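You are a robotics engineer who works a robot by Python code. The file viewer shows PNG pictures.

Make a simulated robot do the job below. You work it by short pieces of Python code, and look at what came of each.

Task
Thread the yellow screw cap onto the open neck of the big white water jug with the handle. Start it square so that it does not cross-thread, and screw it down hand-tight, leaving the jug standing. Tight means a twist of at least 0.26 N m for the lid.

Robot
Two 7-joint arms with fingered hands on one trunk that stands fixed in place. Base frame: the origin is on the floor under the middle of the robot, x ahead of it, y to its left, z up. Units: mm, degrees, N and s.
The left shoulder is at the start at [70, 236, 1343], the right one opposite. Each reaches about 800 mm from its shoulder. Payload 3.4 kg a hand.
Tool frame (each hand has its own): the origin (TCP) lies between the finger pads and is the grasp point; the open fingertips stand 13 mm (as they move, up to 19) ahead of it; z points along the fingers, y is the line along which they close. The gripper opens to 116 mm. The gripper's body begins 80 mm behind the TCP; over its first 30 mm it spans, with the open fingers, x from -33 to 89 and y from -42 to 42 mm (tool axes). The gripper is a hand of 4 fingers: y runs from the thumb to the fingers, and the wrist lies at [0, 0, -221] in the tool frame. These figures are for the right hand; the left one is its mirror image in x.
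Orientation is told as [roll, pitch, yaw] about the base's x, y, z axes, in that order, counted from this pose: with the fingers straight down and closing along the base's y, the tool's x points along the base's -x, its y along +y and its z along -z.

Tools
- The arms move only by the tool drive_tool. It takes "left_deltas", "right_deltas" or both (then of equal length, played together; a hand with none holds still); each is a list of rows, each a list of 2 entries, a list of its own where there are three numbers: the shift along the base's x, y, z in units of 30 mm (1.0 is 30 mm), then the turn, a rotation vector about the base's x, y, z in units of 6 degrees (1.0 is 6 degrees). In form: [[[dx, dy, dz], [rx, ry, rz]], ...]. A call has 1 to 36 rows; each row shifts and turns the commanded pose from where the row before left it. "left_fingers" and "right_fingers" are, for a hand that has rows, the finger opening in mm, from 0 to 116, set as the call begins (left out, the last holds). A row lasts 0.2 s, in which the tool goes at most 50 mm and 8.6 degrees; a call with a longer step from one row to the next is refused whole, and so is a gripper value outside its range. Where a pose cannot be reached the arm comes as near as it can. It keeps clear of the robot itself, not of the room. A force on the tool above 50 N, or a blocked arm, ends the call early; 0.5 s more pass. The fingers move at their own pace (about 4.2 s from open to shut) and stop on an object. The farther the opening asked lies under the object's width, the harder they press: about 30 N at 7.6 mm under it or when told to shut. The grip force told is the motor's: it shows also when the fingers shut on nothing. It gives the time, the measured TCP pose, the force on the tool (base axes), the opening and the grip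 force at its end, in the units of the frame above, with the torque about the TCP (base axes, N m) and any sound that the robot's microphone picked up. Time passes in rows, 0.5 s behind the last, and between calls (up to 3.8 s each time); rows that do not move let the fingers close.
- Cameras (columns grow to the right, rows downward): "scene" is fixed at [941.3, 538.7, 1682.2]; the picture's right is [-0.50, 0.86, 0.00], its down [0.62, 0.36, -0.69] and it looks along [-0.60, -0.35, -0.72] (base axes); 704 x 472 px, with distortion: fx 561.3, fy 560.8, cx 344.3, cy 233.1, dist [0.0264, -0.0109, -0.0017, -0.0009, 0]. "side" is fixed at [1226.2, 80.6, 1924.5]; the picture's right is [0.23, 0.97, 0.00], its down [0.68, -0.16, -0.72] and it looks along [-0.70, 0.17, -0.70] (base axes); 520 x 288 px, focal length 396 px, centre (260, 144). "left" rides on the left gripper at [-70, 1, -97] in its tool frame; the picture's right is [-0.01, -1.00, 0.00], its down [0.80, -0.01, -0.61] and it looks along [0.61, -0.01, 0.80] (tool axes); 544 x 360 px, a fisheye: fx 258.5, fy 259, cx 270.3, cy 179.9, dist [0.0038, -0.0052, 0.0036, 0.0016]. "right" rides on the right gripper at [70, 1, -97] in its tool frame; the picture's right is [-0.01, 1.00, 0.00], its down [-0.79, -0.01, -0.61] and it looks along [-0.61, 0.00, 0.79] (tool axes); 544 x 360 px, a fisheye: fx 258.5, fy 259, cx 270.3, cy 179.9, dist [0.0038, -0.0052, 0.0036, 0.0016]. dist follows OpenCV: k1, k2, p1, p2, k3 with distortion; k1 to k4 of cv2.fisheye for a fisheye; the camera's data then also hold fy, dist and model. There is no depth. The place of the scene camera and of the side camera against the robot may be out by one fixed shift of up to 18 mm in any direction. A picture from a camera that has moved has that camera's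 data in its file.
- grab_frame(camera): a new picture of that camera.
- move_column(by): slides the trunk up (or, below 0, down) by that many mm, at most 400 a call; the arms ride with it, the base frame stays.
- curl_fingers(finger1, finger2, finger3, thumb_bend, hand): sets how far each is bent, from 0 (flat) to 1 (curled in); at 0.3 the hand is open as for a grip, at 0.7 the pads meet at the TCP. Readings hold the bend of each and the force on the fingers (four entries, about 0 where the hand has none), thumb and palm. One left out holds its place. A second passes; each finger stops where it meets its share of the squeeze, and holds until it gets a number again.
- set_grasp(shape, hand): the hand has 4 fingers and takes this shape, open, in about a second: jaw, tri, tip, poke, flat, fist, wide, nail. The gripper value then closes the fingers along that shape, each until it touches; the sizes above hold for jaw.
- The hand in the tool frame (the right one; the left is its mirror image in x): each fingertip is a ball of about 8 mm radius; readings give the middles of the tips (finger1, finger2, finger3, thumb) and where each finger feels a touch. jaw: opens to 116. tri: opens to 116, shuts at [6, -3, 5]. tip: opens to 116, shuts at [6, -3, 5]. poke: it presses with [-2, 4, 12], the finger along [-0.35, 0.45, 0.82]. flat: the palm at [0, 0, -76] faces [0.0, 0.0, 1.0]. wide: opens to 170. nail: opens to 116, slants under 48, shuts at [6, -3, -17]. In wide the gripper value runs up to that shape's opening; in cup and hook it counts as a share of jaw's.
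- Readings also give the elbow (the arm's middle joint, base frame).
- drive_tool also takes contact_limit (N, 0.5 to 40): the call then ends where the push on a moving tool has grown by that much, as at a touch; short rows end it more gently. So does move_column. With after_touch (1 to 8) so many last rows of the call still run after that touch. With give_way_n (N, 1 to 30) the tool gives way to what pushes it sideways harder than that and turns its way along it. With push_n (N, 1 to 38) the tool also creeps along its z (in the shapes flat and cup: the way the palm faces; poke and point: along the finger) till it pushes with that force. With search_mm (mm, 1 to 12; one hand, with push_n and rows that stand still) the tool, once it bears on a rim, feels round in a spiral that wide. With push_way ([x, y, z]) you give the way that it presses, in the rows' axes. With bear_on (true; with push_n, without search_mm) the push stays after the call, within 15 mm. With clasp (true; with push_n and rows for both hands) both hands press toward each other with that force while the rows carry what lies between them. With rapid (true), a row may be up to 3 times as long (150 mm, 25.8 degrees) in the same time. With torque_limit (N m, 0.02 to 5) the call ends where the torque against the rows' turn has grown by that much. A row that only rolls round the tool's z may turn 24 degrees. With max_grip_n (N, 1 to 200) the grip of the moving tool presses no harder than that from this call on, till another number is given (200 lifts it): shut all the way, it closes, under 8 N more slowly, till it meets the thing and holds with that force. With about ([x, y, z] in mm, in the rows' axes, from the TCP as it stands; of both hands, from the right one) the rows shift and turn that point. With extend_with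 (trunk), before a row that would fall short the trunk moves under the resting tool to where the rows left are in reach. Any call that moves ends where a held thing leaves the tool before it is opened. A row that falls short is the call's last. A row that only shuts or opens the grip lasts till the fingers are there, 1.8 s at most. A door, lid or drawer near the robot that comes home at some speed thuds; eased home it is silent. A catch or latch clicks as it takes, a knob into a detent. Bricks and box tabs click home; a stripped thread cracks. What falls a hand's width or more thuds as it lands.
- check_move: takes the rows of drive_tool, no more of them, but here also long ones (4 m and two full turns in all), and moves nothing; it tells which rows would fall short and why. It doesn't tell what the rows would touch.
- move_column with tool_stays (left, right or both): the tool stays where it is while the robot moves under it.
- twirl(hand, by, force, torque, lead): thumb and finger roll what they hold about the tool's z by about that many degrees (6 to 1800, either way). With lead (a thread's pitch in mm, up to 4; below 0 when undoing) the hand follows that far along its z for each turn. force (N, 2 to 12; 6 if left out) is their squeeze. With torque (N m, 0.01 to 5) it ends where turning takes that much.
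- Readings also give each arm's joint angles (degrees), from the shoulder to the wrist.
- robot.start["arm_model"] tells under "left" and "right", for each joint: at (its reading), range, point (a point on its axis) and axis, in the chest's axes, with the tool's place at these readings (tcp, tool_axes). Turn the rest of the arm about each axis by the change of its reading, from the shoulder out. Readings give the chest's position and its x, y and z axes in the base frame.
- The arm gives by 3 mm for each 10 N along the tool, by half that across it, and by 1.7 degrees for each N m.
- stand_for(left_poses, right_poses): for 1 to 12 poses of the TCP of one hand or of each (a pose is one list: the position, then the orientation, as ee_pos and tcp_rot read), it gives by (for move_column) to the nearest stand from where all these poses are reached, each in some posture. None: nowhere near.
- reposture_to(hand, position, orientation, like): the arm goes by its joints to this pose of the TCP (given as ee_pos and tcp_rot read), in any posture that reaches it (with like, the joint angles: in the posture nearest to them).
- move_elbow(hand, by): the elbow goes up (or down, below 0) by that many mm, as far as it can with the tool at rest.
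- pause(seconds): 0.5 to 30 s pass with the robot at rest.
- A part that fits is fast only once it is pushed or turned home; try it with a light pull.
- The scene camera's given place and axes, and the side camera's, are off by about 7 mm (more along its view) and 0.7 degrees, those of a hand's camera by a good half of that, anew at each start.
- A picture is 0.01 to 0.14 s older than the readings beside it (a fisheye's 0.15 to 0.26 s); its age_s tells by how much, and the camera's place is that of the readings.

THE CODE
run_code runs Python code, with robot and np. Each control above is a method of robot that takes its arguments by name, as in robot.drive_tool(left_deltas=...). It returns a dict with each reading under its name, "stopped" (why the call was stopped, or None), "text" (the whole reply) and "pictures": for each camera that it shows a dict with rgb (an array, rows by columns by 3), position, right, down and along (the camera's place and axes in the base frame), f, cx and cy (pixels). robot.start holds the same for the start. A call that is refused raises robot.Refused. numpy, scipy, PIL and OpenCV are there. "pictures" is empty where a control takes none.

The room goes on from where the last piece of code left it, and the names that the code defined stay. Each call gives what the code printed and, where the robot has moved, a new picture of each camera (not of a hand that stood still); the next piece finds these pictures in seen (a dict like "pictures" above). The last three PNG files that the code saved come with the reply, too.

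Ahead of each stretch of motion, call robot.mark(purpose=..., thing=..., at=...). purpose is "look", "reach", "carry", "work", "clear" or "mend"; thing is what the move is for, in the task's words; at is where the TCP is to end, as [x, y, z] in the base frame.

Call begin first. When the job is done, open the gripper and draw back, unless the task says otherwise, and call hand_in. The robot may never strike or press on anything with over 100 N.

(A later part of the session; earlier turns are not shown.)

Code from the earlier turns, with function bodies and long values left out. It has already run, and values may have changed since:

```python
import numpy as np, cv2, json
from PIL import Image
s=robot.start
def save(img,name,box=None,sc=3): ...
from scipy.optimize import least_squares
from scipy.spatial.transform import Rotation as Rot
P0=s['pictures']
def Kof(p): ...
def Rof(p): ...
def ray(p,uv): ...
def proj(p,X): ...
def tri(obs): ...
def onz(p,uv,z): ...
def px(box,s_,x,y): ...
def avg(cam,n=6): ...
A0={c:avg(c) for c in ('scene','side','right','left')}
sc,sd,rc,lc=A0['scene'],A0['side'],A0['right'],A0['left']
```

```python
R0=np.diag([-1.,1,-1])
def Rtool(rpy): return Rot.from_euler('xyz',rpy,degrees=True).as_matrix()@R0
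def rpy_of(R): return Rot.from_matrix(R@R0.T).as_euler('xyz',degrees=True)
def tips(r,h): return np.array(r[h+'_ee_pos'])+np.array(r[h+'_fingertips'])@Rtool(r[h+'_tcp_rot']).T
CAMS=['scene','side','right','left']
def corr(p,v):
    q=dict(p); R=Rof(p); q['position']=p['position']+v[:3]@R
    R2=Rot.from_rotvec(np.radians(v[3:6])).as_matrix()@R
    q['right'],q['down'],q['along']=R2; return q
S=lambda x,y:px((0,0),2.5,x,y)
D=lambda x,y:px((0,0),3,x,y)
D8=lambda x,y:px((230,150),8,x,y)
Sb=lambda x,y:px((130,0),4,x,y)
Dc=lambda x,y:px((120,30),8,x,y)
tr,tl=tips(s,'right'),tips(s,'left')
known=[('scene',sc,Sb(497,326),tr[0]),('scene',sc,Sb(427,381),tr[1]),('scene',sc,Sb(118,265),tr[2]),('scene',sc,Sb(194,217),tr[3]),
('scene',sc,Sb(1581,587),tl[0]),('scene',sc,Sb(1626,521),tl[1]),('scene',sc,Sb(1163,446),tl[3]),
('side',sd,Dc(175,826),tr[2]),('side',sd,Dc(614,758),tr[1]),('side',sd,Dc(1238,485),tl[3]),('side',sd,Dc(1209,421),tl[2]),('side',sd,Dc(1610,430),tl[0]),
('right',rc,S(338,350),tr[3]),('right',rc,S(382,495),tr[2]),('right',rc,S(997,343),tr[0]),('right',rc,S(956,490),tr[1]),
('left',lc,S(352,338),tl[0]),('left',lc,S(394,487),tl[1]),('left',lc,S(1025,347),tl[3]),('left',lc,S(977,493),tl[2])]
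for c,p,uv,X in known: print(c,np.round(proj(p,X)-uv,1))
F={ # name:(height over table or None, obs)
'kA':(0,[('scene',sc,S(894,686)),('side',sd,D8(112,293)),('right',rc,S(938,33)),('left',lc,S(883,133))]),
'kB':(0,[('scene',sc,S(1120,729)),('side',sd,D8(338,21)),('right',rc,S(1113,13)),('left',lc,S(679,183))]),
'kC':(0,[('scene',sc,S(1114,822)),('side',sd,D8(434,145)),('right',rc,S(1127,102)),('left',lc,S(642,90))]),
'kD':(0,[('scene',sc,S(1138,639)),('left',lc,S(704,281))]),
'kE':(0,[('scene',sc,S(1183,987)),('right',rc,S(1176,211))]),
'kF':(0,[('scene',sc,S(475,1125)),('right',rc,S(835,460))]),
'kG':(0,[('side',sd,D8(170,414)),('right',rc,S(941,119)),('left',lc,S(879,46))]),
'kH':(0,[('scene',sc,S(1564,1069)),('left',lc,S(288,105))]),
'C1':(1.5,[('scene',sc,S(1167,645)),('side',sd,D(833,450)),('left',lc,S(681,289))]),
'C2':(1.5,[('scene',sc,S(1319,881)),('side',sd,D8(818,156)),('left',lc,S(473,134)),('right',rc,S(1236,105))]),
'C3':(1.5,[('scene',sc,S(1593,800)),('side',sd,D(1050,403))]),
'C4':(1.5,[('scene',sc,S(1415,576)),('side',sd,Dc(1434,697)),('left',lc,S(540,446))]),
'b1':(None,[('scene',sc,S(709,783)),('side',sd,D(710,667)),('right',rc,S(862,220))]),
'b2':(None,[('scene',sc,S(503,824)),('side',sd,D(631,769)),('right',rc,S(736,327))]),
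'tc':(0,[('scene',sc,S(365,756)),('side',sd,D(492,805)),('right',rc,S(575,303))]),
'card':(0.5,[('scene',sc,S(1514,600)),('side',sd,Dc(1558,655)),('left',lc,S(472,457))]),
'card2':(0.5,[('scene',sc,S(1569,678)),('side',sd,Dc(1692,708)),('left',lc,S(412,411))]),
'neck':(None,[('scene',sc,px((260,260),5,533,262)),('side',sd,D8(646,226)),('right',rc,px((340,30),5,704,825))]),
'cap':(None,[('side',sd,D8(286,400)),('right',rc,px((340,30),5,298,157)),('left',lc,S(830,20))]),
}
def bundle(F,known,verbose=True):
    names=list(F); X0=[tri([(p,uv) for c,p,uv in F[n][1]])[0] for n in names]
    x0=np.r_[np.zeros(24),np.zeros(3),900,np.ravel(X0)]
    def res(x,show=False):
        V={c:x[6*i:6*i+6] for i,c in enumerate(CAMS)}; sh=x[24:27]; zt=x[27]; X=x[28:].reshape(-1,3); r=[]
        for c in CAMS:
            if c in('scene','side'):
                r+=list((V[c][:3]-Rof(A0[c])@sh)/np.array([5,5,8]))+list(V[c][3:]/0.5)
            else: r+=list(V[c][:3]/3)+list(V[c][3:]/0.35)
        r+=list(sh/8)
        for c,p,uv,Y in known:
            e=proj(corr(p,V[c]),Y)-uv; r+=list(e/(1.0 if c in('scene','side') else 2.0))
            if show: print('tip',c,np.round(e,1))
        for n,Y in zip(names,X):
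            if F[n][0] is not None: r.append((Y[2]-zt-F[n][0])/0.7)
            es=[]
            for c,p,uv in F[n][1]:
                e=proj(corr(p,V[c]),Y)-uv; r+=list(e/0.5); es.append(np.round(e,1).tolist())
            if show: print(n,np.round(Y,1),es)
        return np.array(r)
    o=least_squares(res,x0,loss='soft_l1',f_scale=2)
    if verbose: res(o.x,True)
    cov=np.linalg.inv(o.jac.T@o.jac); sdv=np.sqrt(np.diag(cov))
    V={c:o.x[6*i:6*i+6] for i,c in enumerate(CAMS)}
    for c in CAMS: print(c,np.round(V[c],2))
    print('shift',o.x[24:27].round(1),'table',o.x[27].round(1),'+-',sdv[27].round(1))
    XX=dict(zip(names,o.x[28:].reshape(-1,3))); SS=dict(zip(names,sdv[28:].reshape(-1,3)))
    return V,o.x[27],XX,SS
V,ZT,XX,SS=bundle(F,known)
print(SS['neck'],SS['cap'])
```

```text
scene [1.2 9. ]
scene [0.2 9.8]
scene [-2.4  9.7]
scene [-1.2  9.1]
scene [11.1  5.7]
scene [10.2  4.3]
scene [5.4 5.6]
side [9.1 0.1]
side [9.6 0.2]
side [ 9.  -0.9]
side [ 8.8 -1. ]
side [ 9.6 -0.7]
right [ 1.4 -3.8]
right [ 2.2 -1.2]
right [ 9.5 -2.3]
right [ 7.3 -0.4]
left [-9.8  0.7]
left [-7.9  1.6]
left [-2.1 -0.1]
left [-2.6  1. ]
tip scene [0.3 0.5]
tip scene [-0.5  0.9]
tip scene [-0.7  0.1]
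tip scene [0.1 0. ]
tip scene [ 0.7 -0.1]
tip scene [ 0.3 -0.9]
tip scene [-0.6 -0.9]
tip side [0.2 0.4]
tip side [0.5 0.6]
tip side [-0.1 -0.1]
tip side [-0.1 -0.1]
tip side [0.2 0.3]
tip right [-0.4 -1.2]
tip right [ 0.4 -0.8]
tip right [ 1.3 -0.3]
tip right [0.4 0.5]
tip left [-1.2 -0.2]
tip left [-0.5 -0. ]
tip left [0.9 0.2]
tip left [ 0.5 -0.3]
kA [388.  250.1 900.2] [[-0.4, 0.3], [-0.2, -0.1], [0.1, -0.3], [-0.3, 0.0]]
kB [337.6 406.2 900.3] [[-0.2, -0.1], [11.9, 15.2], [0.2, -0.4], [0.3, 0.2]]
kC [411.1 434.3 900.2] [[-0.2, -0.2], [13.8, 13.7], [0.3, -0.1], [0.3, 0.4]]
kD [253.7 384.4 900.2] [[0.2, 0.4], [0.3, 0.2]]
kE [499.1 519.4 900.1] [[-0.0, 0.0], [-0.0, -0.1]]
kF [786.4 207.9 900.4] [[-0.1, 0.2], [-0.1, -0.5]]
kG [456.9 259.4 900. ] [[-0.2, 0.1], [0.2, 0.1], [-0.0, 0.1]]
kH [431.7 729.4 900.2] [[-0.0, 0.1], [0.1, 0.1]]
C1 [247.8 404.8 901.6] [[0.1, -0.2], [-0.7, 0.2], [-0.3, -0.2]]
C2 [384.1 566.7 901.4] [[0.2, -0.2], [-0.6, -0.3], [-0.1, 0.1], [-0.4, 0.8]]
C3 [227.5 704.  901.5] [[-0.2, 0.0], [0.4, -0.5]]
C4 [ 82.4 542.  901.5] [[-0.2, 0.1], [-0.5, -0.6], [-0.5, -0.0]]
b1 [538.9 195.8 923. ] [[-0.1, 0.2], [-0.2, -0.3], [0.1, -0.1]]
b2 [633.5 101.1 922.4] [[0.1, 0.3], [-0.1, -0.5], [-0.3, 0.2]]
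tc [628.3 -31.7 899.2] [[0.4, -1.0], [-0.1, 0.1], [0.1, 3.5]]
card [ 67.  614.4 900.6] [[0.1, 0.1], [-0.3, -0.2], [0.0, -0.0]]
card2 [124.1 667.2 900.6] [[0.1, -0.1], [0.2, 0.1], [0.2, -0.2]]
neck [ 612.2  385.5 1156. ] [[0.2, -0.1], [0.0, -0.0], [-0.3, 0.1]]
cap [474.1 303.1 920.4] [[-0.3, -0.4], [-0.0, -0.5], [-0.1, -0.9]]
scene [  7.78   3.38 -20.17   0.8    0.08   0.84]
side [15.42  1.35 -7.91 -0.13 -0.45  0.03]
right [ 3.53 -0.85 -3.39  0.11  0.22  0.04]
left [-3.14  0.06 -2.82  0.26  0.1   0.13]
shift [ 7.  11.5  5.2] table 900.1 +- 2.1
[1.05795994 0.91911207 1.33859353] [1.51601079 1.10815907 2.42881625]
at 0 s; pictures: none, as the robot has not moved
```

```python
F['kB']=(0,[('scene',sc,S(1120,729)),('side',sd,D8(434,145)),('right',rc,S(1113,13)),('left',lc,S(679,183))])
F['kC']=(0,[('scene',sc,S(1114,822)),('right',rc,S(1127,102)),('left',lc,S(642,90))])
F['kD']=(0,[('scene',sc,S(1138,639)),('side',sd,D8(338,21)),('left',lc,S(704,281))])
F['tc']=(0,[('scene',sc,S(365,756)),('side',sd,D(492,805))])
V,ZT,XX,SS=bundle(F,known,False)
print(XX['neck'],XX['cap'])
C={c:corr(A0[c],V[c]) for c in CAMS}
from PIL import ImageDraw
def circ(c,r,n=48): 
    t=np.linspace(0,2*np.pi,n); return np.c_[c[0]+r*np.cos(t),c[1]+r*np.sin(t),np.full(n,c[2])]
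def overlay(p,curves,name,box=None,sc_=4,dots=False,gain=None):
    img=p['rgb']
    if gain: img=np.clip((img.astype(float)-gain[0])*255/(gain[1]-gain[0]),0,255).astype(np.uint8)
    im=Image.fromarray(img); box=box or (0,0,im.width,im.height); box=tuple(int(b) for b in box)
    im=im.crop(box); im=im.resize((int(im.width*sc_),int(im.height*sc_)),Image.BICUBIC); d=ImageDraw.Draw(im)
    cols=['red','lime','blue','magenta','cyan','orange']
    for i,cu in enumerate(curves):
        uv=(proj(p,np.array(cu).reshape(-1,3))+0.5-np.array(box[:2]))*sc_
        if dots or len(uv)==1:
            for u in uv: d.ellipse([u[0]-1.5,u[1]-1.5,u[0]+1.5,u[1]+1.5],fill=cols[i%6])
        else: d.line([tuple(u) for u in uv],fill=cols[i%6])
    if name: im.save(name)
    return im
def around(p,X,h): 
    u=proj(p,X); return (u[0]-h,u[1]-h,u[0]+h,u[1]+h)
def hcat(ims,name):
    W=sum(i.width for i in ims);H=max(i.height for i in ims);o=Image.new('RGB',(W,H));x=0
    for i in ims:o.paste(i,(x,0));x+=i.width
    o.save(name)
N=XX['neck'];Cp=XX['cap']
hcat([overlay(C[c],[circ(N,20,25)],None,around(C[c],N,h),600/(2*h),True) for c,h in(('scene',30),('side',15),('right',20))],'a.png')
hcat([overlay(C[c],[circ(Cp,22,25),circ([Cp[0],Cp[1],900],22,25)],None,around(C[c],Cp,h),600/(2*h),True) for c,h in(('left',20),('side',15),('right',20))],'b.png')
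# jug features
J=lambda x,y:px((260,260),5,x,y)
Rr=lambda x,y:px((340,30),5,x,y)
for uv in [J(250,940),J(330,990),J(450,1035),J(550,1057),J(610,1030)]: print('scene base',onz(C['scene'],uv,903).round(0))
for uv in [D8(470,775),D8(555,865),D8(600,882),D8(700,850),D8(800,800)]: print('side base',onz(C['side'],uv,903).round(0))
for uv in [Rr(272,440),Rr(290,335),Rr(340,297),Rr(460,292)]: print('right base',onz(C['right'],uv,903).round(0))
print('handle top',tri([(C['scene'],J(610,165)),(C['side'],D8(540,180)),(C['right'],Rr(668,555))]))
```

```text
scene [  8.03   3.17 -20.51   0.82   0.1    0.89]
side [16.19  2.87 -6.75 -0.22 -0.42  0.13]
right [ 3.61 -0.94 -3.35  0.08  0.22 -0.17]
left [-3.03  0.19 -3.21  0.21  0.14  0.19]
shift [ 7.1 11.8  4.6] table 901.5 +- 2.1
[ 612.62535476  385.74834009 1156.68797462] [474.41075812 303.6474261  921.56518646]
scene base [697. 353. 903.]
scene base [698. 379. 903.]
scene base [691. 415. 903.]
scene base [682. 441. 903.]
scene base [667. 452. 903.]
side base [646. 331. 903.]
side base [688. 350. 903.]
side base [699. 364. 903.]
side base [695. 403. 903.]
side base [684. 446. 903.]
right base [605. 326. 903.]
right base [556. 324. 903.]
right base [536. 345. 903.]
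right base [526. 407. 903.]
handle top (array([ 544.73645547,  372.89713033, 1107.1971065 ]), [array([0.2, 0.3]), array([-0.6,  0.5]), array([1.1, 0.1])])
at 0 s; pictures: a.png, b.png
```

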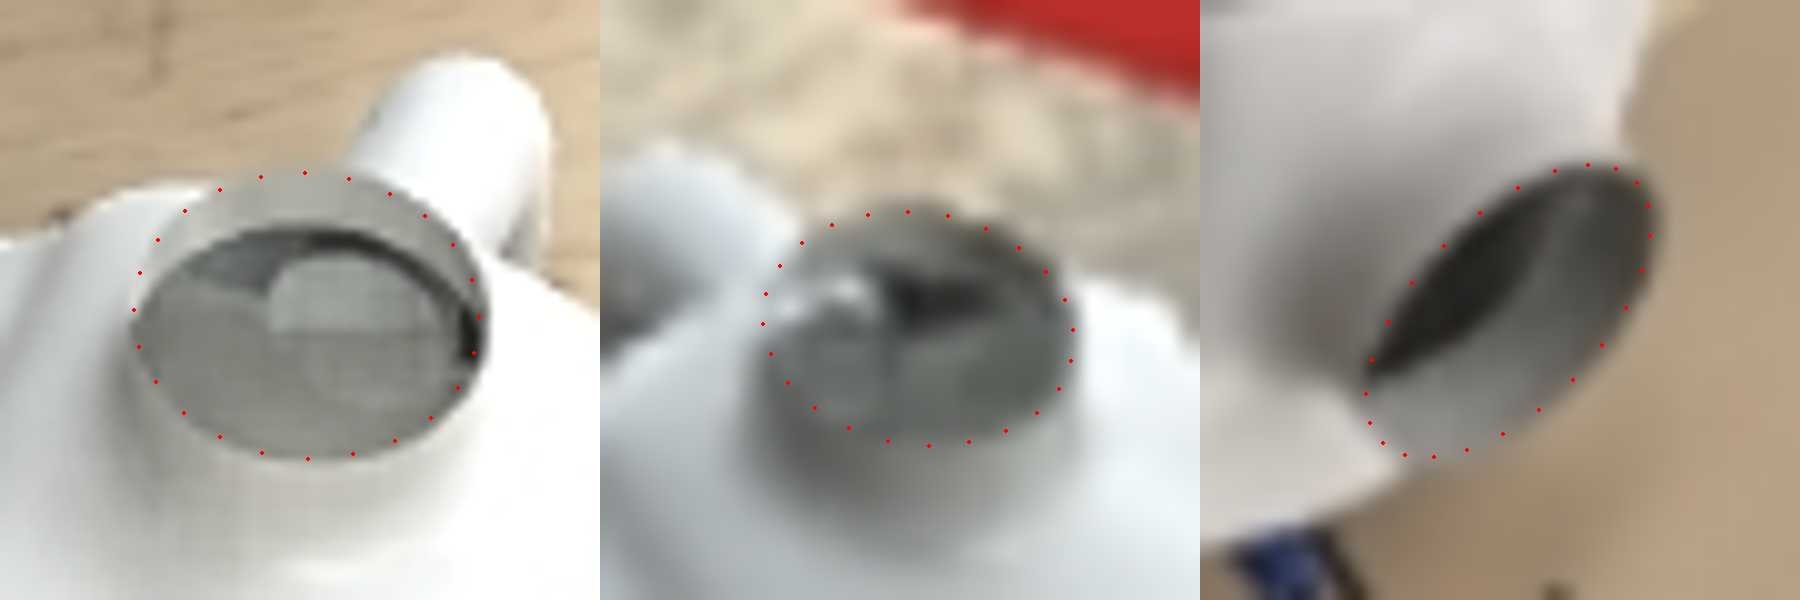

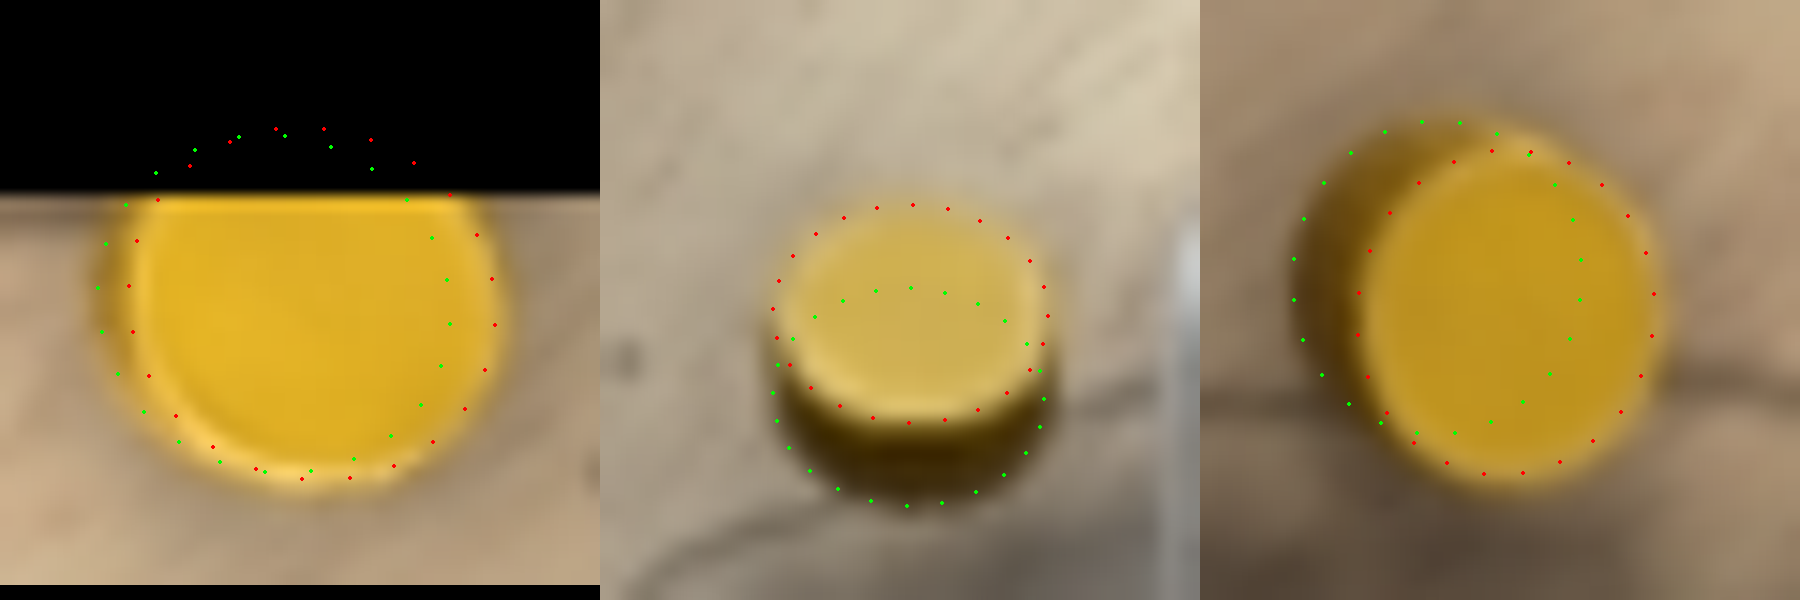

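```python
AM=s['arm_model']; CH=np.array(s['chest position']); CA=np.array(s['chest axes'])
def fk(h,q,ch=None):
    m=AM[h]; R=np.eye(3); t=np.zeros(3); pts=[]
    for i in range(7):
        a=np.array(m['axis'][i]);a=a/np.linalg.norm(a);p=np.array(m['point'][i])
        pts.append(R@p+t)
        Ri=Rot.from_rotvec(a*np.radians(q[i]-m['at'][i])).as_matrix()
        t=R@(p-Ri@p)+t; R=R@Ri
    ch=CH if ch is None else ch
    return ch+(R@np.array(m['tcp'])+t)@CA, CA.T@R@np.array(m['tool_axes']).T, ch+np.array(pts)@CA
print(fk('left',s['left_joint angles'])[0],fk('right',s['right_joint angles'])[0])
def nearest(h,X,dz):
    rg=np.array(AM[h]['range']);best=None
    rng=np.random.default_rng(0)
    for k in range(8):
        q0=np.clip(np.array(AM[h]['at'])+rng.normal(0,25,7),rg[:,0]+1,rg[:,1]-1)
        o=least_squares(lambda q:fk(h,q,CH+[0,0,dz])[0]-X,q0,bounds=(rg[:,0],rg[:,1]),max_nfev=80)
        if best is None or o.cost<best.cost:best=o
    return np.linalg.norm(best.fun).round(1),best.x.round(0)
for dz in (0,-60,-100): print(dz,'handle',nearest('right',np.array([543,372,1085]),dz))
for yaw in (-100,-170,90,0,-60):
    try: print(yaw,robot.stand_for(left_poses=[[612,386,1156,0,0,yaw],[612,386,1190,0,0,yaw],[474,304,915,0,0,-160]])['text'])
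    except Exception as e: print(e)
Rh=np.array([[0,0,1.],[-np.sin(1.1),np.cos(1.1),0],[np.cos(1.1),np.sin(1.1),0]]).T; Rh[:,1]=np.cross(Rh[:,2],Rh[:,0])
try: print(robot.stand_for(right_poses=[[543,372,1075]+list(rpy_of(Rh))])['text'])
except Exception as e: print(e)
```

```text
[ 386.87378248  402.52420144 1302.51442003] [ 468.75469888   51.10963382 1294.45658382]
0 handle (np.float64(34.7), array([ 61., -23., -90.,  40.,  -0.,  -5.,  70.]))
-60 handle (np.float64(21.4), array([ 67., -23., -90.,  43.,  -0.,  -5., 104.]))
-100 handle (np.float64(14.6), array([ 72., -23., -90.,  44.,  -0.,  -5., 107.]))
-100 by: None
-170 by: None
90 by: None
0 by: None
-60 by: None
solution.py:74: UserWarning: Gimbal lock detected. Setting third angle to zero since it is not possible to uniquely determine all angles.
by: None
at 0 s; pictures: scene, side
```

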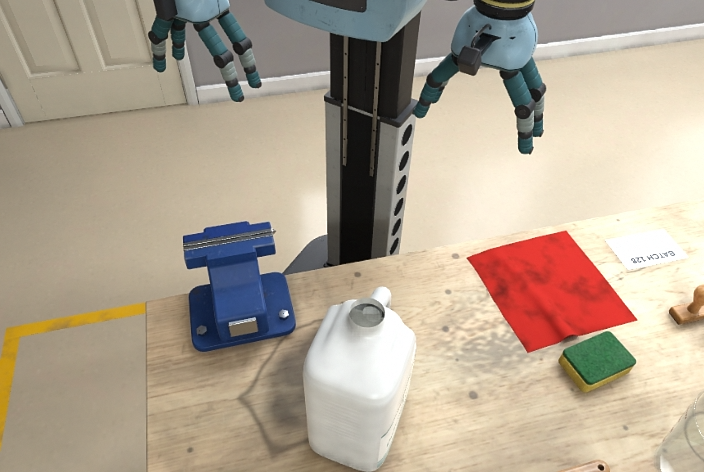

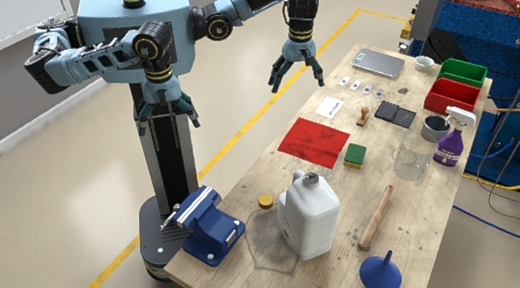

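```python
for pose in ([612,386,1156,0,0,-100],[612,386,1190,0,0,-100],[474,304,915,0,0,-160],[600,382,1160,0,0,-100],[590,380,1160,0,0,-100],[575,375,1160,0,0,-100],[560,370,1160,0,0,-100]):
    print(pose,robot.stand_for(left_poses=[pose])['text'])
L0=np.array(s['left_ee_pos'])
def row(d,r=(0,0,0)): return [list(map(float,np.array(d)/30)),list(map(float,np.array(r)/6))]
print(robot.check_move(left_deltas=[row(np.array([612,386,1190])-L0),row([0,0,-35])])['text'])
print(robot.check_move(left_deltas=[row(np.array([450,304,1100])-L0,[0,0,170]),row([24,0,-185],[0,0,30])])['text'])
def ik(h,X,R,dz=0,q0=None,n=6):
    rg=np.array(AM[h]['range']);best=None;rng=np.random.default_rng(0)
    qs=np.array(AM[h]['at'] if q0 is None else q0)
    def f(q):
        p,Rr_,_=fk(h,q,CH+[0,0,dz]); return np.r_[p-X,500*Rot.from_matrix(Rr_@R.T).as_rotvec(),0.002*(q-qs)]
    for k in range(n):
        q_=np.clip(qs+rng.normal(0,25 if k else 0,7),rg[:,0]+1,rg[:,1]-1)
        o=least_squares(f,q_,bounds=(rg[:,0],rg[:,1]),max_nfev=100)
        if best is None or o.cost<best.cost:best=o
    return np.linalg.norm(best.fun[:3]).round(1),np.degrees(np.linalg.norm(best.fun[3:6])/500).round(1),best.x.round(0)
off=np.array([3.8,3.2,0.4])
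print(ik('left',np.array([612,386,1160])-off,Rtool([0,0,0])))
print(ik('left',np.array([630,390,1160])-off,Rtool([0,0,0])))
print(ik('left',np.array([474,304,915])-off,Rtool([0,0,0])))
```

```text
[612, 386, 1156, 0, 0, -100] by: None
[612, 386, 1190, 0, 0, -100] by: None
[474, 304, 915, 0, 0, -160] by: 0.0
[600, 382, 1160, 0, 0, -100] by: None
[590, 380, 1160, 0, 0, -100] by: 0.0
[575, 375, 1160, 0, 0, -100] by: 0.0
[560, 370, 1160, 0, 0, -100] by: 0.0
left hand would fall short: row 1, 2 (row 1: joint 1, 2 at its end (1 is at the shoulder); short by 6.0 mm and 0.0 degrees; another posture of the arm reaches the last pose; with extend_with the robot looks for a place from which the rows are in reach)
left fingertips at the last pose, as now bent (base frame): [[629.0, 451.0, 1149.0], [591.0, 451.0, 1149.0], [591.0, 319.0, 1149.0], [629.0, 319.0, 1149.0]]
left hand would fall short: row 2 (row 2: joint 1, 2 at its end (1 is at the shoulder); short by 34.0 mm and 5.0 degrees; another posture of the arm reaches the last pose; with extend_with the robot looks for a place from which the rows are in reach)
left fingertips at the last pose, as now bent (base frame): [[477.0, 234.0, 909.0], [513.0, 247.0, 909.0], [467.0, 371.0, 909.0], [432.0, 358.0, 909.0]]
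(np.float64(7.2), np.float64(0.4), array([-66., 147.,  40.,  48., -50.,  79., -88.]))
(np.float64(22.3), np.float64(1.1), array([-66., 147.,  40.,  47., -50.,  79., -89.]))
(np.float64(0.0), np.float64(0.0), array([  28.,   44.,  -40.,   88., -129.,   87.,  -64.]))
at 0 s; pictures: scene, side
```

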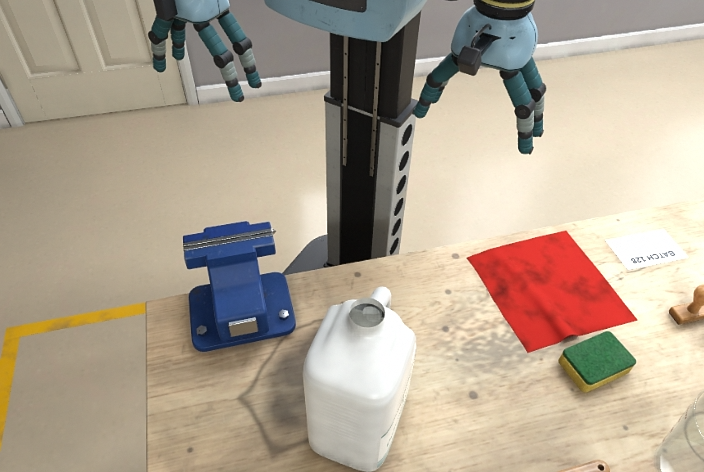

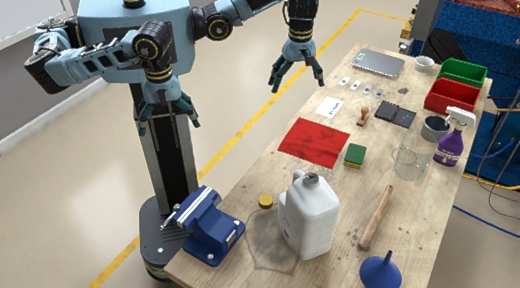

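```python
for q4 in (2,10,15,20,25,30,35,40,45,50,60,70,90):
    q=np.array(AM['left']['at']);q[3]=q4
    p,R,pts=fk('left',q); print(q4,np.linalg.norm(pts[5]-pts[1]).round(1),end='; ')
print(); print(pts[1], 'need',np.linalg.norm(np.array([612,386,1156+221])-off-pts[1]))
for q0 in ([80,15,0,40,0,-90,0],[90,30,-90,40,-90,90,-90],[60,40,-60,45,-110,90,-90],[100,35,-110,45,-70,90,-90]):
    e=ik('left',np.array([612,386,1160])-off,Rtool([0,0,0]),q0=q0,n=1); print(e,fk('left',e[2])[2][3].round(0))
```

```text
2 577.9; 10 579.8; 15 579.6; 20 578.2; 25 575.8; 30 572.2; 35 567.6; 40 561.9; 45 555.1; 50 547.3; 60 528.6; 70 505.8; 90 449.0; 
[  69.80823  235.42783 1342.23604] need 559.2540891590543
(np.float64(0.0), np.float64(0.0), array([  72.,   11.,   15.,   42.,  -12., -113.,   71.])) [ 332.  295. 1286.]
(np.float64(0.0), np.float64(0.0), array([ 94.,  37., -90.,  42., -90.,  94., -85.])) [ 305.  377. 1359.]
(np.float64(0.0), np.float64(0.0), array([  83.,   35.,  -60.,   42., -114.,  103.,  -87.])) [ 308.  372. 1327.]
(np.float64(0.0), np.float64(0.0), array([ 102.,   36., -111.,   42.,  -73.,   88.,  -86.])) [ 304.  375. 1381.]
at 0 s; pictures: none, as the robot has not moved
```

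```python
PRE=np.array([462,299,1030.]);YAW=200
e=ik('left',PRE-off,Rtool([0,0,YAW]),q0=[60,50,-70,95,-105,78,130],n=1); print(e); qpre=e[2]; print('elbow',fk('left',qpre)[2][3])
JA=np.radians(10.7); JU=np.array([np.cos(JA),np.sin(JA),0]);JV=np.array([-np.sin(JA),np.cos(JA),0])
def djug(X):
    d=X-np.array([612,386,1028]); l=np.abs(np.c_[d@JU,d@JV,d[:,2]])-[88,60,128]
    return np.linalg.norm(np.maximum(l,0),axis=1)
HP=np.array([[x,y,z] for x in(-33,33) for y in(-76,76) for z in(15,-45)]+[[-95,y,z] for y in(-18,18) for z in(-80,-120)]+[[55*np.cos(a),55*np.sin(a),z] for a in np.arange(0,6.28,.5) for z in(-90,-150,-221)])
qs=np.array(s['left_joint angles'])
for u in np.linspace(0,1,11):
    p,R,pts=fk('left',qs+(qpre-qs)*u); W=p+off+HP@R.T
    print(round(u,1),(p+off).round(0),rpy_of(R).round(0),'jug',djug(W).min().round(0),'miny',W[:,1].min().round(0),'elbow',pts[3].round(0))
```

```text
(np.float64(0.0), np.float64(0.0), array([  60.,   62.,  -70.,  103., -105.,   87.,  149.]))
elbow [ 206.39419774  464.29026125 1274.63226869]
0.0 [ 391.  406. 1303.] [ 0. -0. -0.] jug 169.0 miny 330.0 elbow [  97.  479. 1468.]
0.1 [ 389.  432. 1275.] [-2.  0. 26.] jug 128.0 miny 349.0 elbow [  87.  491. 1443.]
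0.2 [ 388.  449. 1242.] [-3.  2. 50.] jug 87.0 miny 374.0 elbow [  83.  500. 1417.]
0.3 [ 390.  455. 1207.] [-2.  5. 73.] jug 65.0 miny 400.0 elbow [  84.  506. 1390.]
0.4 [ 394.  451. 1171.] [ 1.  6. 95.] jug 42.0 miny 407.0 elbow [  90.  509. 1363.]
0.5 [ 402.  439. 1137.] [  4.   6. 115.] jug 32.0 miny 375.0 elbow [ 101.  509. 1339.]
0.6 [ 412.  418. 1106.] [  6.   4. 134.] jug 30.0 miny 340.0 elbow [ 117.  505. 1317.]
0.7 [ 424.  392. 1079.] [  7.   1. 152.] jug 29.0 miny 308.0 elbow [ 136.  499. 1300.]
0.8 [ 436.  362. 1057.] [  6.  -1. 169.] jug 29.0 miny 280.0 elbow [ 158.  490. 1286.]
0.9 [ 449.  331. 1040.] [   3.   -2. -175.] jug 24.0 miny 252.0 elbow [ 182.  478. 1278.]
1.0 [ 461.  301. 1027.] [  -1.   -0. -160.] jug 21.0 miny 217.0 elbow [ 206.  464. 1275.]
at 0 s; pictures: none, as the robot has not moved
```

```python
PRE=np.array([450,295,1055.])
e=ik('left',PRE-off,Rtool([0,0,YAW]),q0=[65,50,-72,100,-103,80,140],n=1); print(e); qpre=e[2]
def show(r,h='left'):
    print('t',r.get('t'),'stopped',r.get('stopped'))
    for k in ('ee_pos','tcp_rot','contact_force','wrist_torque','opening','finger_force','bend','finger forces','fingertips','joint angles'): print(' ',k,r.get(h+'_'+k))
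    for k in r:
        if k not in('pictures','text','t','stopped','chest axes') and not k.startswith('right_') and k[5:] not in('ee_pos','tcp_rot','contact_force','wrist_torque','opening','finger_force','bend','finger forces','fingertips','joint angles','shape'): print(' ',k,r[k])
robot.mark(purpose='reach',thing='yellow screw cap',at=[474,304,920])
r=robot.reposture_to(hand='left',position=PRE.tolist(),orientation=[0,0,YAW-360],like=qpre.tolist()); show(r)
r1=r
```

```text
(np.float64(0.0), np.float64(0.0), array([  65.,   65.,  -72.,  108., -101.,   88.,  152.]))
t 4.4 stopped None
  ee_pos [450.4, 294.8, 1055.0]
  tcp_rot [0.1, -0.1, -160.0]
  contact_force [-0.4, 0.5, -0.8]
  wrist_torque [0.0, -0.02, 0.0]
  opening 115.7
  finger_force 0.0
  bend [0.3, 0.3, 0.3, 0.3]
  finger forces [0.1, 0.0, 0.1, 0.0, 0.0, 0.0]
  fingertips [[-19.1, 66.2, 5.3], [18.9, 66.5, 5.4], [18.8, -66.3, 5.0], [-18.6, -66.4, 5.1]]
  joint angles [63.4, 64.9, -70.1, 107.9, -101.8, 89.1, 151.2]
  left_elbow [200.5, 471.7, 1288.4]
  trunk travel left (down, up) [-850.0, 90.0]
  chest position [3.7, 1.3, 1341.8]
at 4 s; pictures: scene, left, side
```

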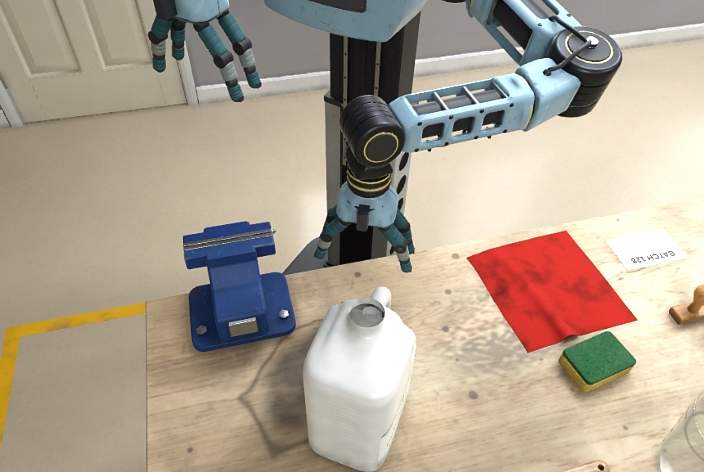

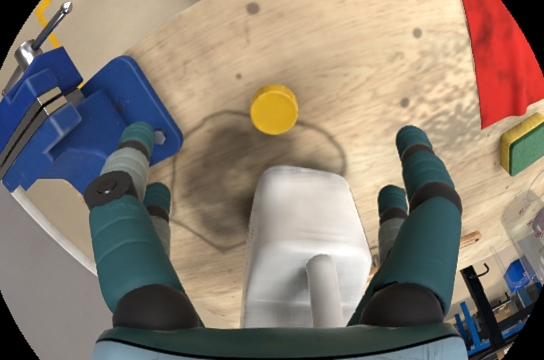

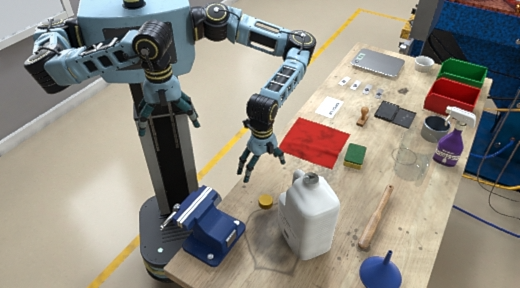

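```python
A1={c:avg(c,4) for c in('left','scene','side')}
l1=A1['left']; q=corr(l1,V['left'])
overlay(q,[[XX[k] for k in('kA','kB','kC','kG','C2','b1','kE')],circ(Cp,23.5,25),circ([Cp[0],Cp[1],ZT],23.5,25)],'a.png',(130,0,520,200),4,True)
t1=tips(r1,'left')
hcat([overlay(corr(A1['scene'],V['scene']),[t1],None,(300,200,430,290),7,True),overlay(corr(A1['side'],V['side']),[t1],None,(225,135,300,195),10,True)],'b.png')
L=np.array(r1['left_ee_pos'])
G=np.array([474.4,303.6,921]);U=np.array([470,303,1205.]);Nn=np.array([612.6,385.7,1200.])
print(robot.check_move(left_deltas=[row(G-L),row(U-G),row(Nn-U,[0,0,45]),row([0,0,-45]),row([0,0,0],[0,0,-160]),row([0,0,0],[0,0,-160]),row([6,2,0]),row([6,2,0])])['text'])
```

```text
every row is in reach
left fingertips at the last pose, as now bent (base frame): [[693.0, 389.0, 1150.0], [683.0, 425.0, 1150.0], [556.0, 391.0, 1150.0], [565.0, 354.0, 1150.0]]
at 4 s; pictures: scene, side, a.png, b.png
```

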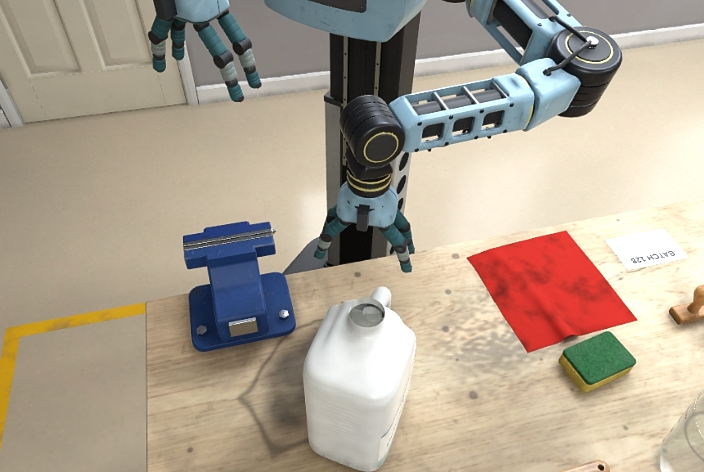

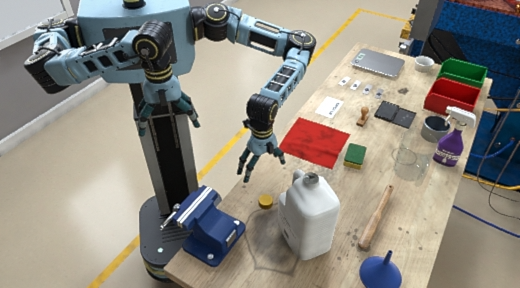

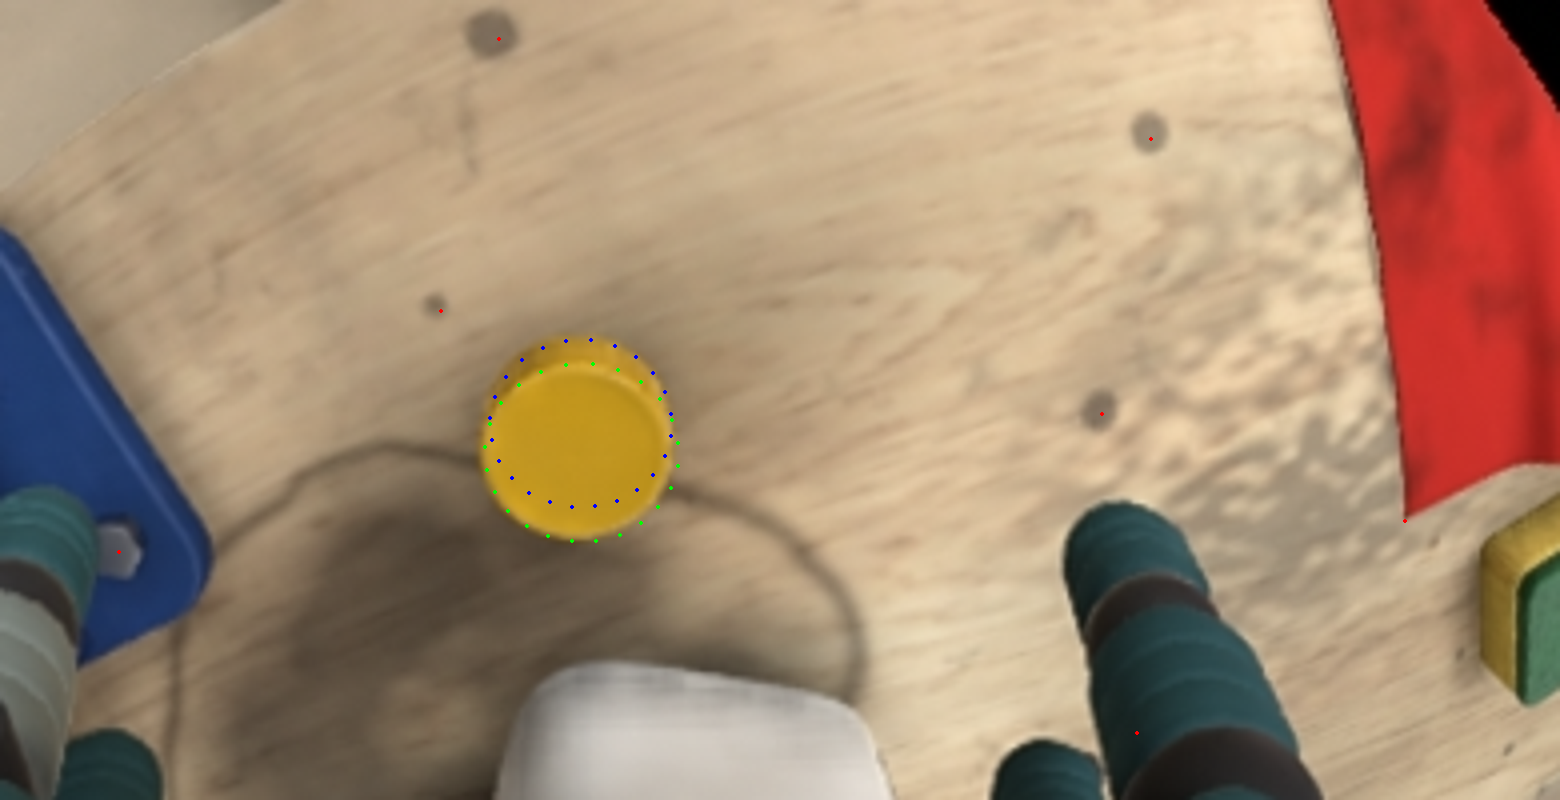

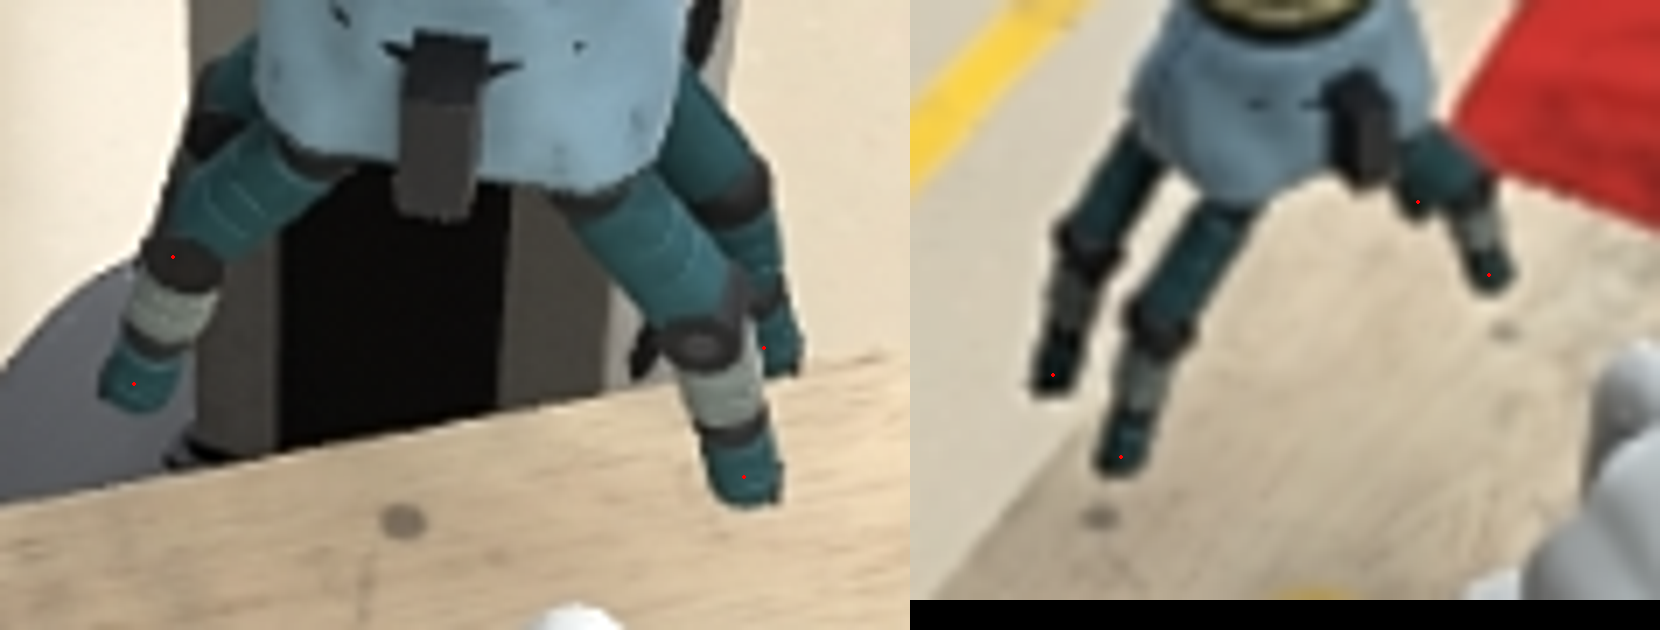

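```python
La=lambda x,y:px((130,0),4,x,y)
for k,uv in dict(kA=La(492,33),kB=La(1149,132),kC=La(1099,409),kG=La(435,305),C2=La(1405,518),cap=La(578,450)).items(): F[k][1].append(('left',l1,uv))
known+=[('scene',A1['scene'],px((300,200),7,138,383),t1[1]),('scene',A1['scene'],px((300,200),7,744,476),t1[2]),
('side',A1['side'],px((225,135),10,1054-910,374),t1[0]),('side',A1['side'],px((225,135),10,1123-910,453),t1[1]),('side',A1['side'],px((225,135),10,1489-910,271),t1[2])]
V,ZT,XX,SS=bundle(F,known,False); N=XX['neck'];Cp=XX['cap'];print(N,Cp)
def ease(n):
    u=np.linspace(0,1,n+1); return u*u*(3-2*u)
def line(d,n,rot=(0,0,0)):
    return [row(np.array(d)*k,np.array(rot)*k) for k in np.diff(ease(n))]
assert np.linalg.norm(Cp-[474,303.6,921.5])<4
cmd=PRE.copy()
G=np.array([Cp[0],Cp[1],ZT+27])
d=G-cmd; n=12
uz=ease(n); uxy=np.r_[ease(9),np.ones(n-9)]
rows=[row([d[0]*a,d[1]*a,d[2]*b]) for a,b in zip(np.diff(uxy),np.diff(uz))]
robot.mark(purpose='reach',thing='yellow screw cap',at=G.tolist())
r=robot.drive_tool(left_deltas=rows,left_fingers=56); cmd=G.copy(); show(r)
```

```text
scene [  8.81   4.07 -20.     0.75   0.16   0.89]
side [17.67  3.52 -6.9  -0.25 -0.32  0.08]
right [ 3.65 -0.84 -3.45  0.02  0.28 -0.08]
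left [-2.67  0.13 -2.49  0.25  0.1   0.16]
shift [ 7.5 12.9  4.1] table 901.0 +- 1.2
[ 612.19770227  385.52124354 1156.03601347] [473.69072711 302.93656657 920.95895093]
t 7.2 stopped None
  ee_pos [472.5, 303.1, 927.5]
  tcp_rot [0.1, -0.2, -160.0]
  contact_force [-0.4, 0.7, -0.2]
  wrist_torque [0.01, -0.05, 0.02]
  opening 56.5
  finger_force 0.1
  bend [0.51, 0.51, 0.51, 0.5]
  finger forces [0.1, 0.0, 0.0, 0.0, 0.0, 0.1]
  fingertips [[-19.6, 35.8, 5.1], [18.8, 36.2, 4.9], [19.5, -35.3, 5.7], [-18.7, -35.6, 4.7]]
  joint angles [53.6, 55.4, -75.3, 90.2, -110.5, 74.5, 144.9]
  left_elbow [214.0, 446.2, 1243.1]
  left joints allow a turn about the tool's z of [320.0, -30.0]
  trunk travel left (down, up) [-850.0, 90.0]
  chest position [4.8, 1.6, 1342.3]
at 7 s; pictures: scene, left, side
```

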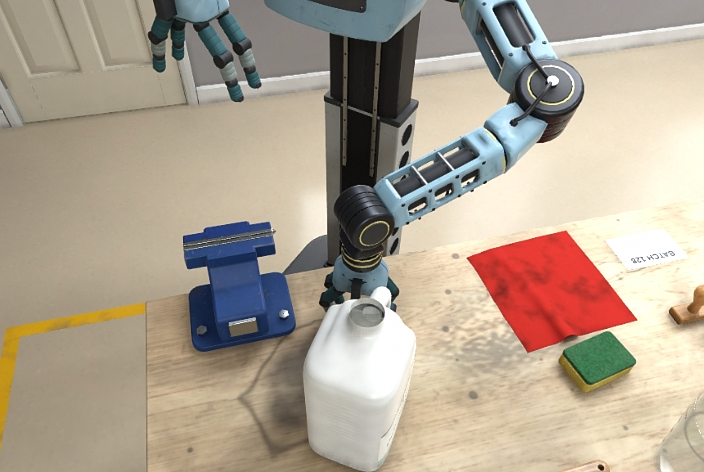

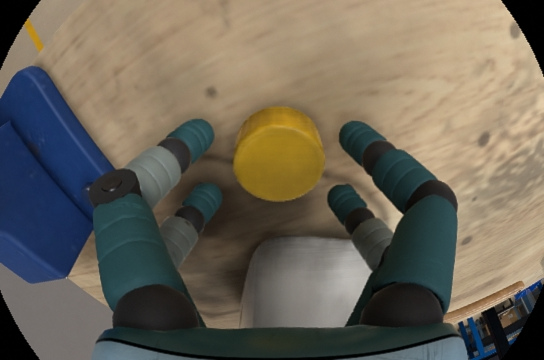

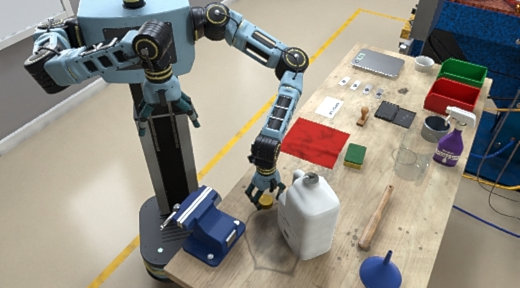

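```python
r2=r; l2=avg('left',4); q=corr(l2,V['left'])
overlay(q,[[XX[k] for k in('kB','kC','kG','kE')],circ(Cp,23.5,37),circ([Cp[0],Cp[1],ZT],23.5,37),tips(r2,'left')],'a.png',(160,70,500,250),5,True)
print(onz(q,(210.5,92),ZT),XX['kG'])
```

```text
[458.77420686 258.76287609 901.0372828 ] [456.59395323 258.98116395 900.9567881 ]
at 7 s; pictures: a.png
```

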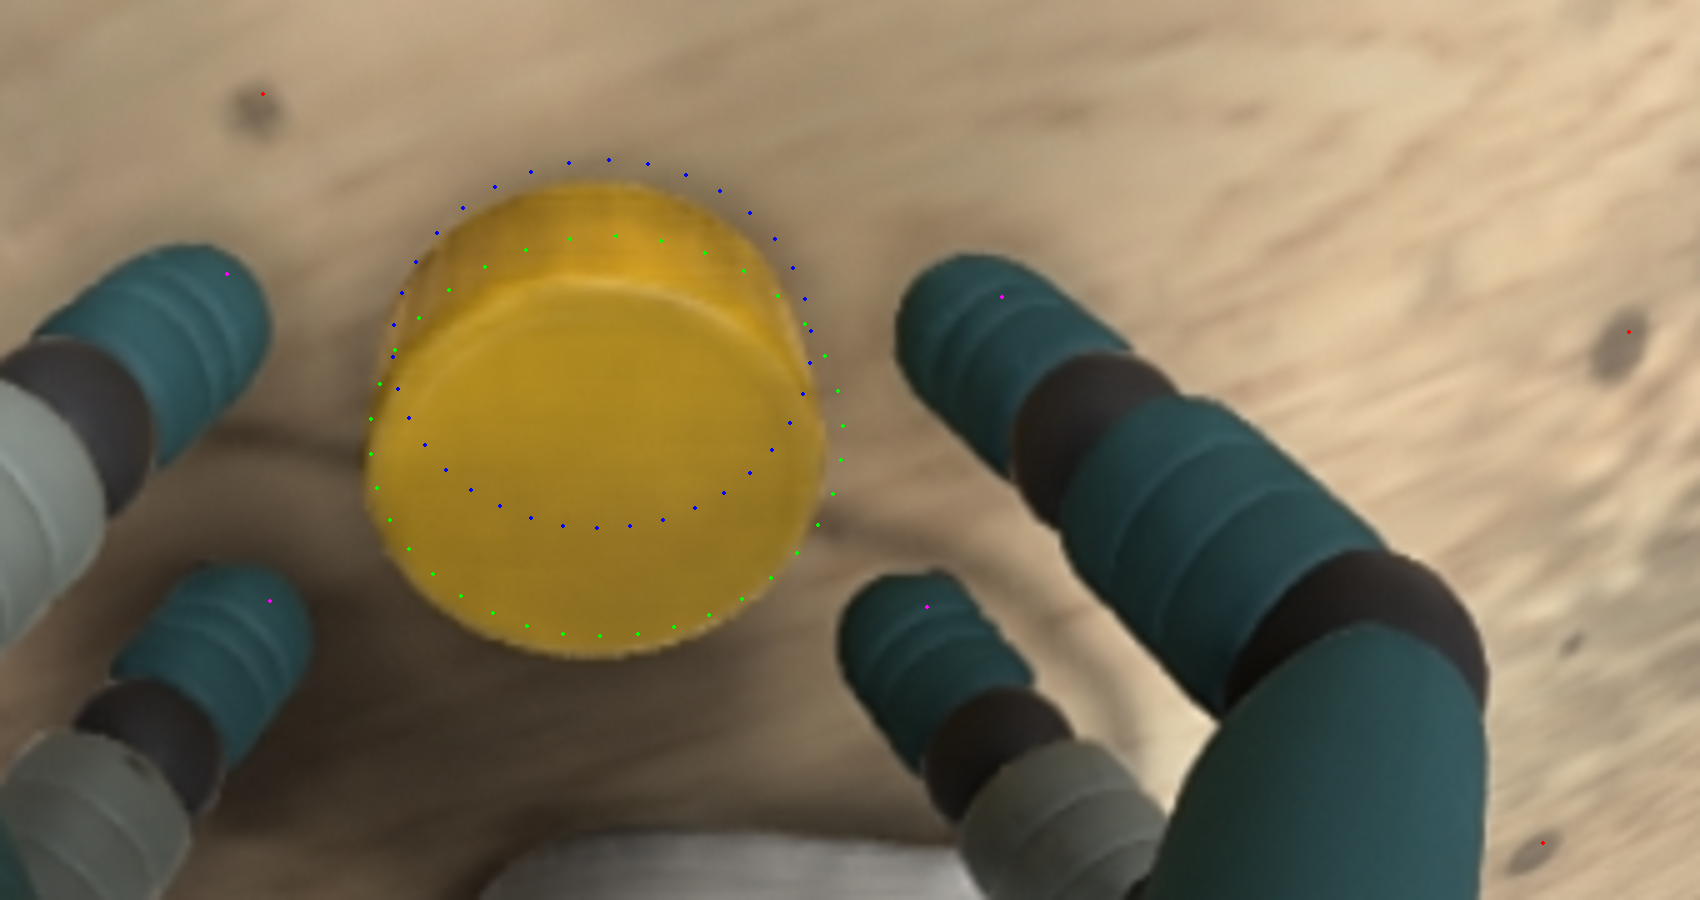

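```python
g=robot.grab_frame(camera='left'); print([k for k in g]); print(g['text'][:400])
def cam_in_tool(p,r): 
    R=Rtool(r['left_tcp_rot']); return (p['position']-r['left_ee_pos'])@R, Rof(p)@R
for p,rr in((lc,s),(l1,r1),(l2,r2)): 
    a,b=cam_in_tool(p,rr); print(a.round(2),b.round(4).tolist())
CT,CR=cam_in_tool(lc,s)
def tool_of(p):
    R=Rof(p).T@CR; return p['position']-R@CT,R
for p in(lc,l1,l2): a,b=tool_of(p); print(a.round(2),rpy_of(b).round(2))
print(r2['pictures'].keys())
```

```text
['stopped', 'text', 'taken', 'pictures']
taken
[-69.43  -0.49 -95.32] [[-0.0071, -1.0, 0.0008], [0.7959, -0.0061, -0.6054], [0.6054, -0.0037, 0.7959]]
[-70.23   1.16 -96.38] [[-0.0094, -1.0, 0.0004], [0.7952, -0.0078, -0.6063], [0.6062, -0.0054, 0.7953]]
[-67.62   3.46 -97.96] [[-0.0081, -1.0, 0.0005], [0.7949, -0.0068, -0.6067], [0.6067, -0.0045, 0.7949]]
[ 390.7  405.7 1302.9] [-0.1  0.1  0.1]
[ 450.25  293.19 1056.14] [ 8.0000e-02 -4.0000e-02 -1.5987e+02]
[475.68 300.16 930.26] [ 9.0000e-02 -1.0000e-01 -1.5994e+02]
dict_keys([])
at 7 s; pictures: none, as the robot has not moved
```

```python
print(seen['left']['position'] if 'left' in seen else None, l2['position'])
for i in range(3): print(robot.grab_frame(camera='left')['pictures']['left']['position'])
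r=robot.pause(seconds=0.5); show(r)
p=robot.grab_frame(camera='left')['pictures']['left']; print(p['position'],cam_in_tool(p,r)[0])
```

```text
[ 410.4  277.  1025.7] [ 410.4  277.  1025.7]
[ 410.4  277.  1025.7]
[ 410.4  277.  1025.7]
[ 410.4  277.  1025.7]
t 7.7 stopped None
  ee_pos [472.6, 303.3, 927.4]
  tcp_rot [0.1, -0.1, -160.0]
  contact_force [0.2, -0.4, 0.1]
  wrist_torque [0.0, 0.03, 0.02]
  opening 56.5
  finger_force 0.1
  bend [0.51, 0.51, 0.51, 0.5]
  finger forces [0.0, 0.0, 0.0, 0.0, 0.0, 0.1]
  fingertips [[-19.6, 35.8, 5.1], [18.8, 36.2, 4.9], [19.5, -35.3, 5.7], [-18.7, -35.6, 4.7]]
  joint angles [53.6, 55.4, -75.3, 90.2, -110.5, 74.4, 144.9]
  left_mean force [-0.29, 0.31, 0.2]
  left_elbow [214.0, 446.2, 1243.1]
  trunk travel left (down, up) [-850.0, 90.0]
  chest position [4.8, 1.6, 1342.3]
[ 410.4  277.2 1025.6] [-67.54689538   3.42350528 -98.07643211]
at 8 s; pictures: scene, side
```

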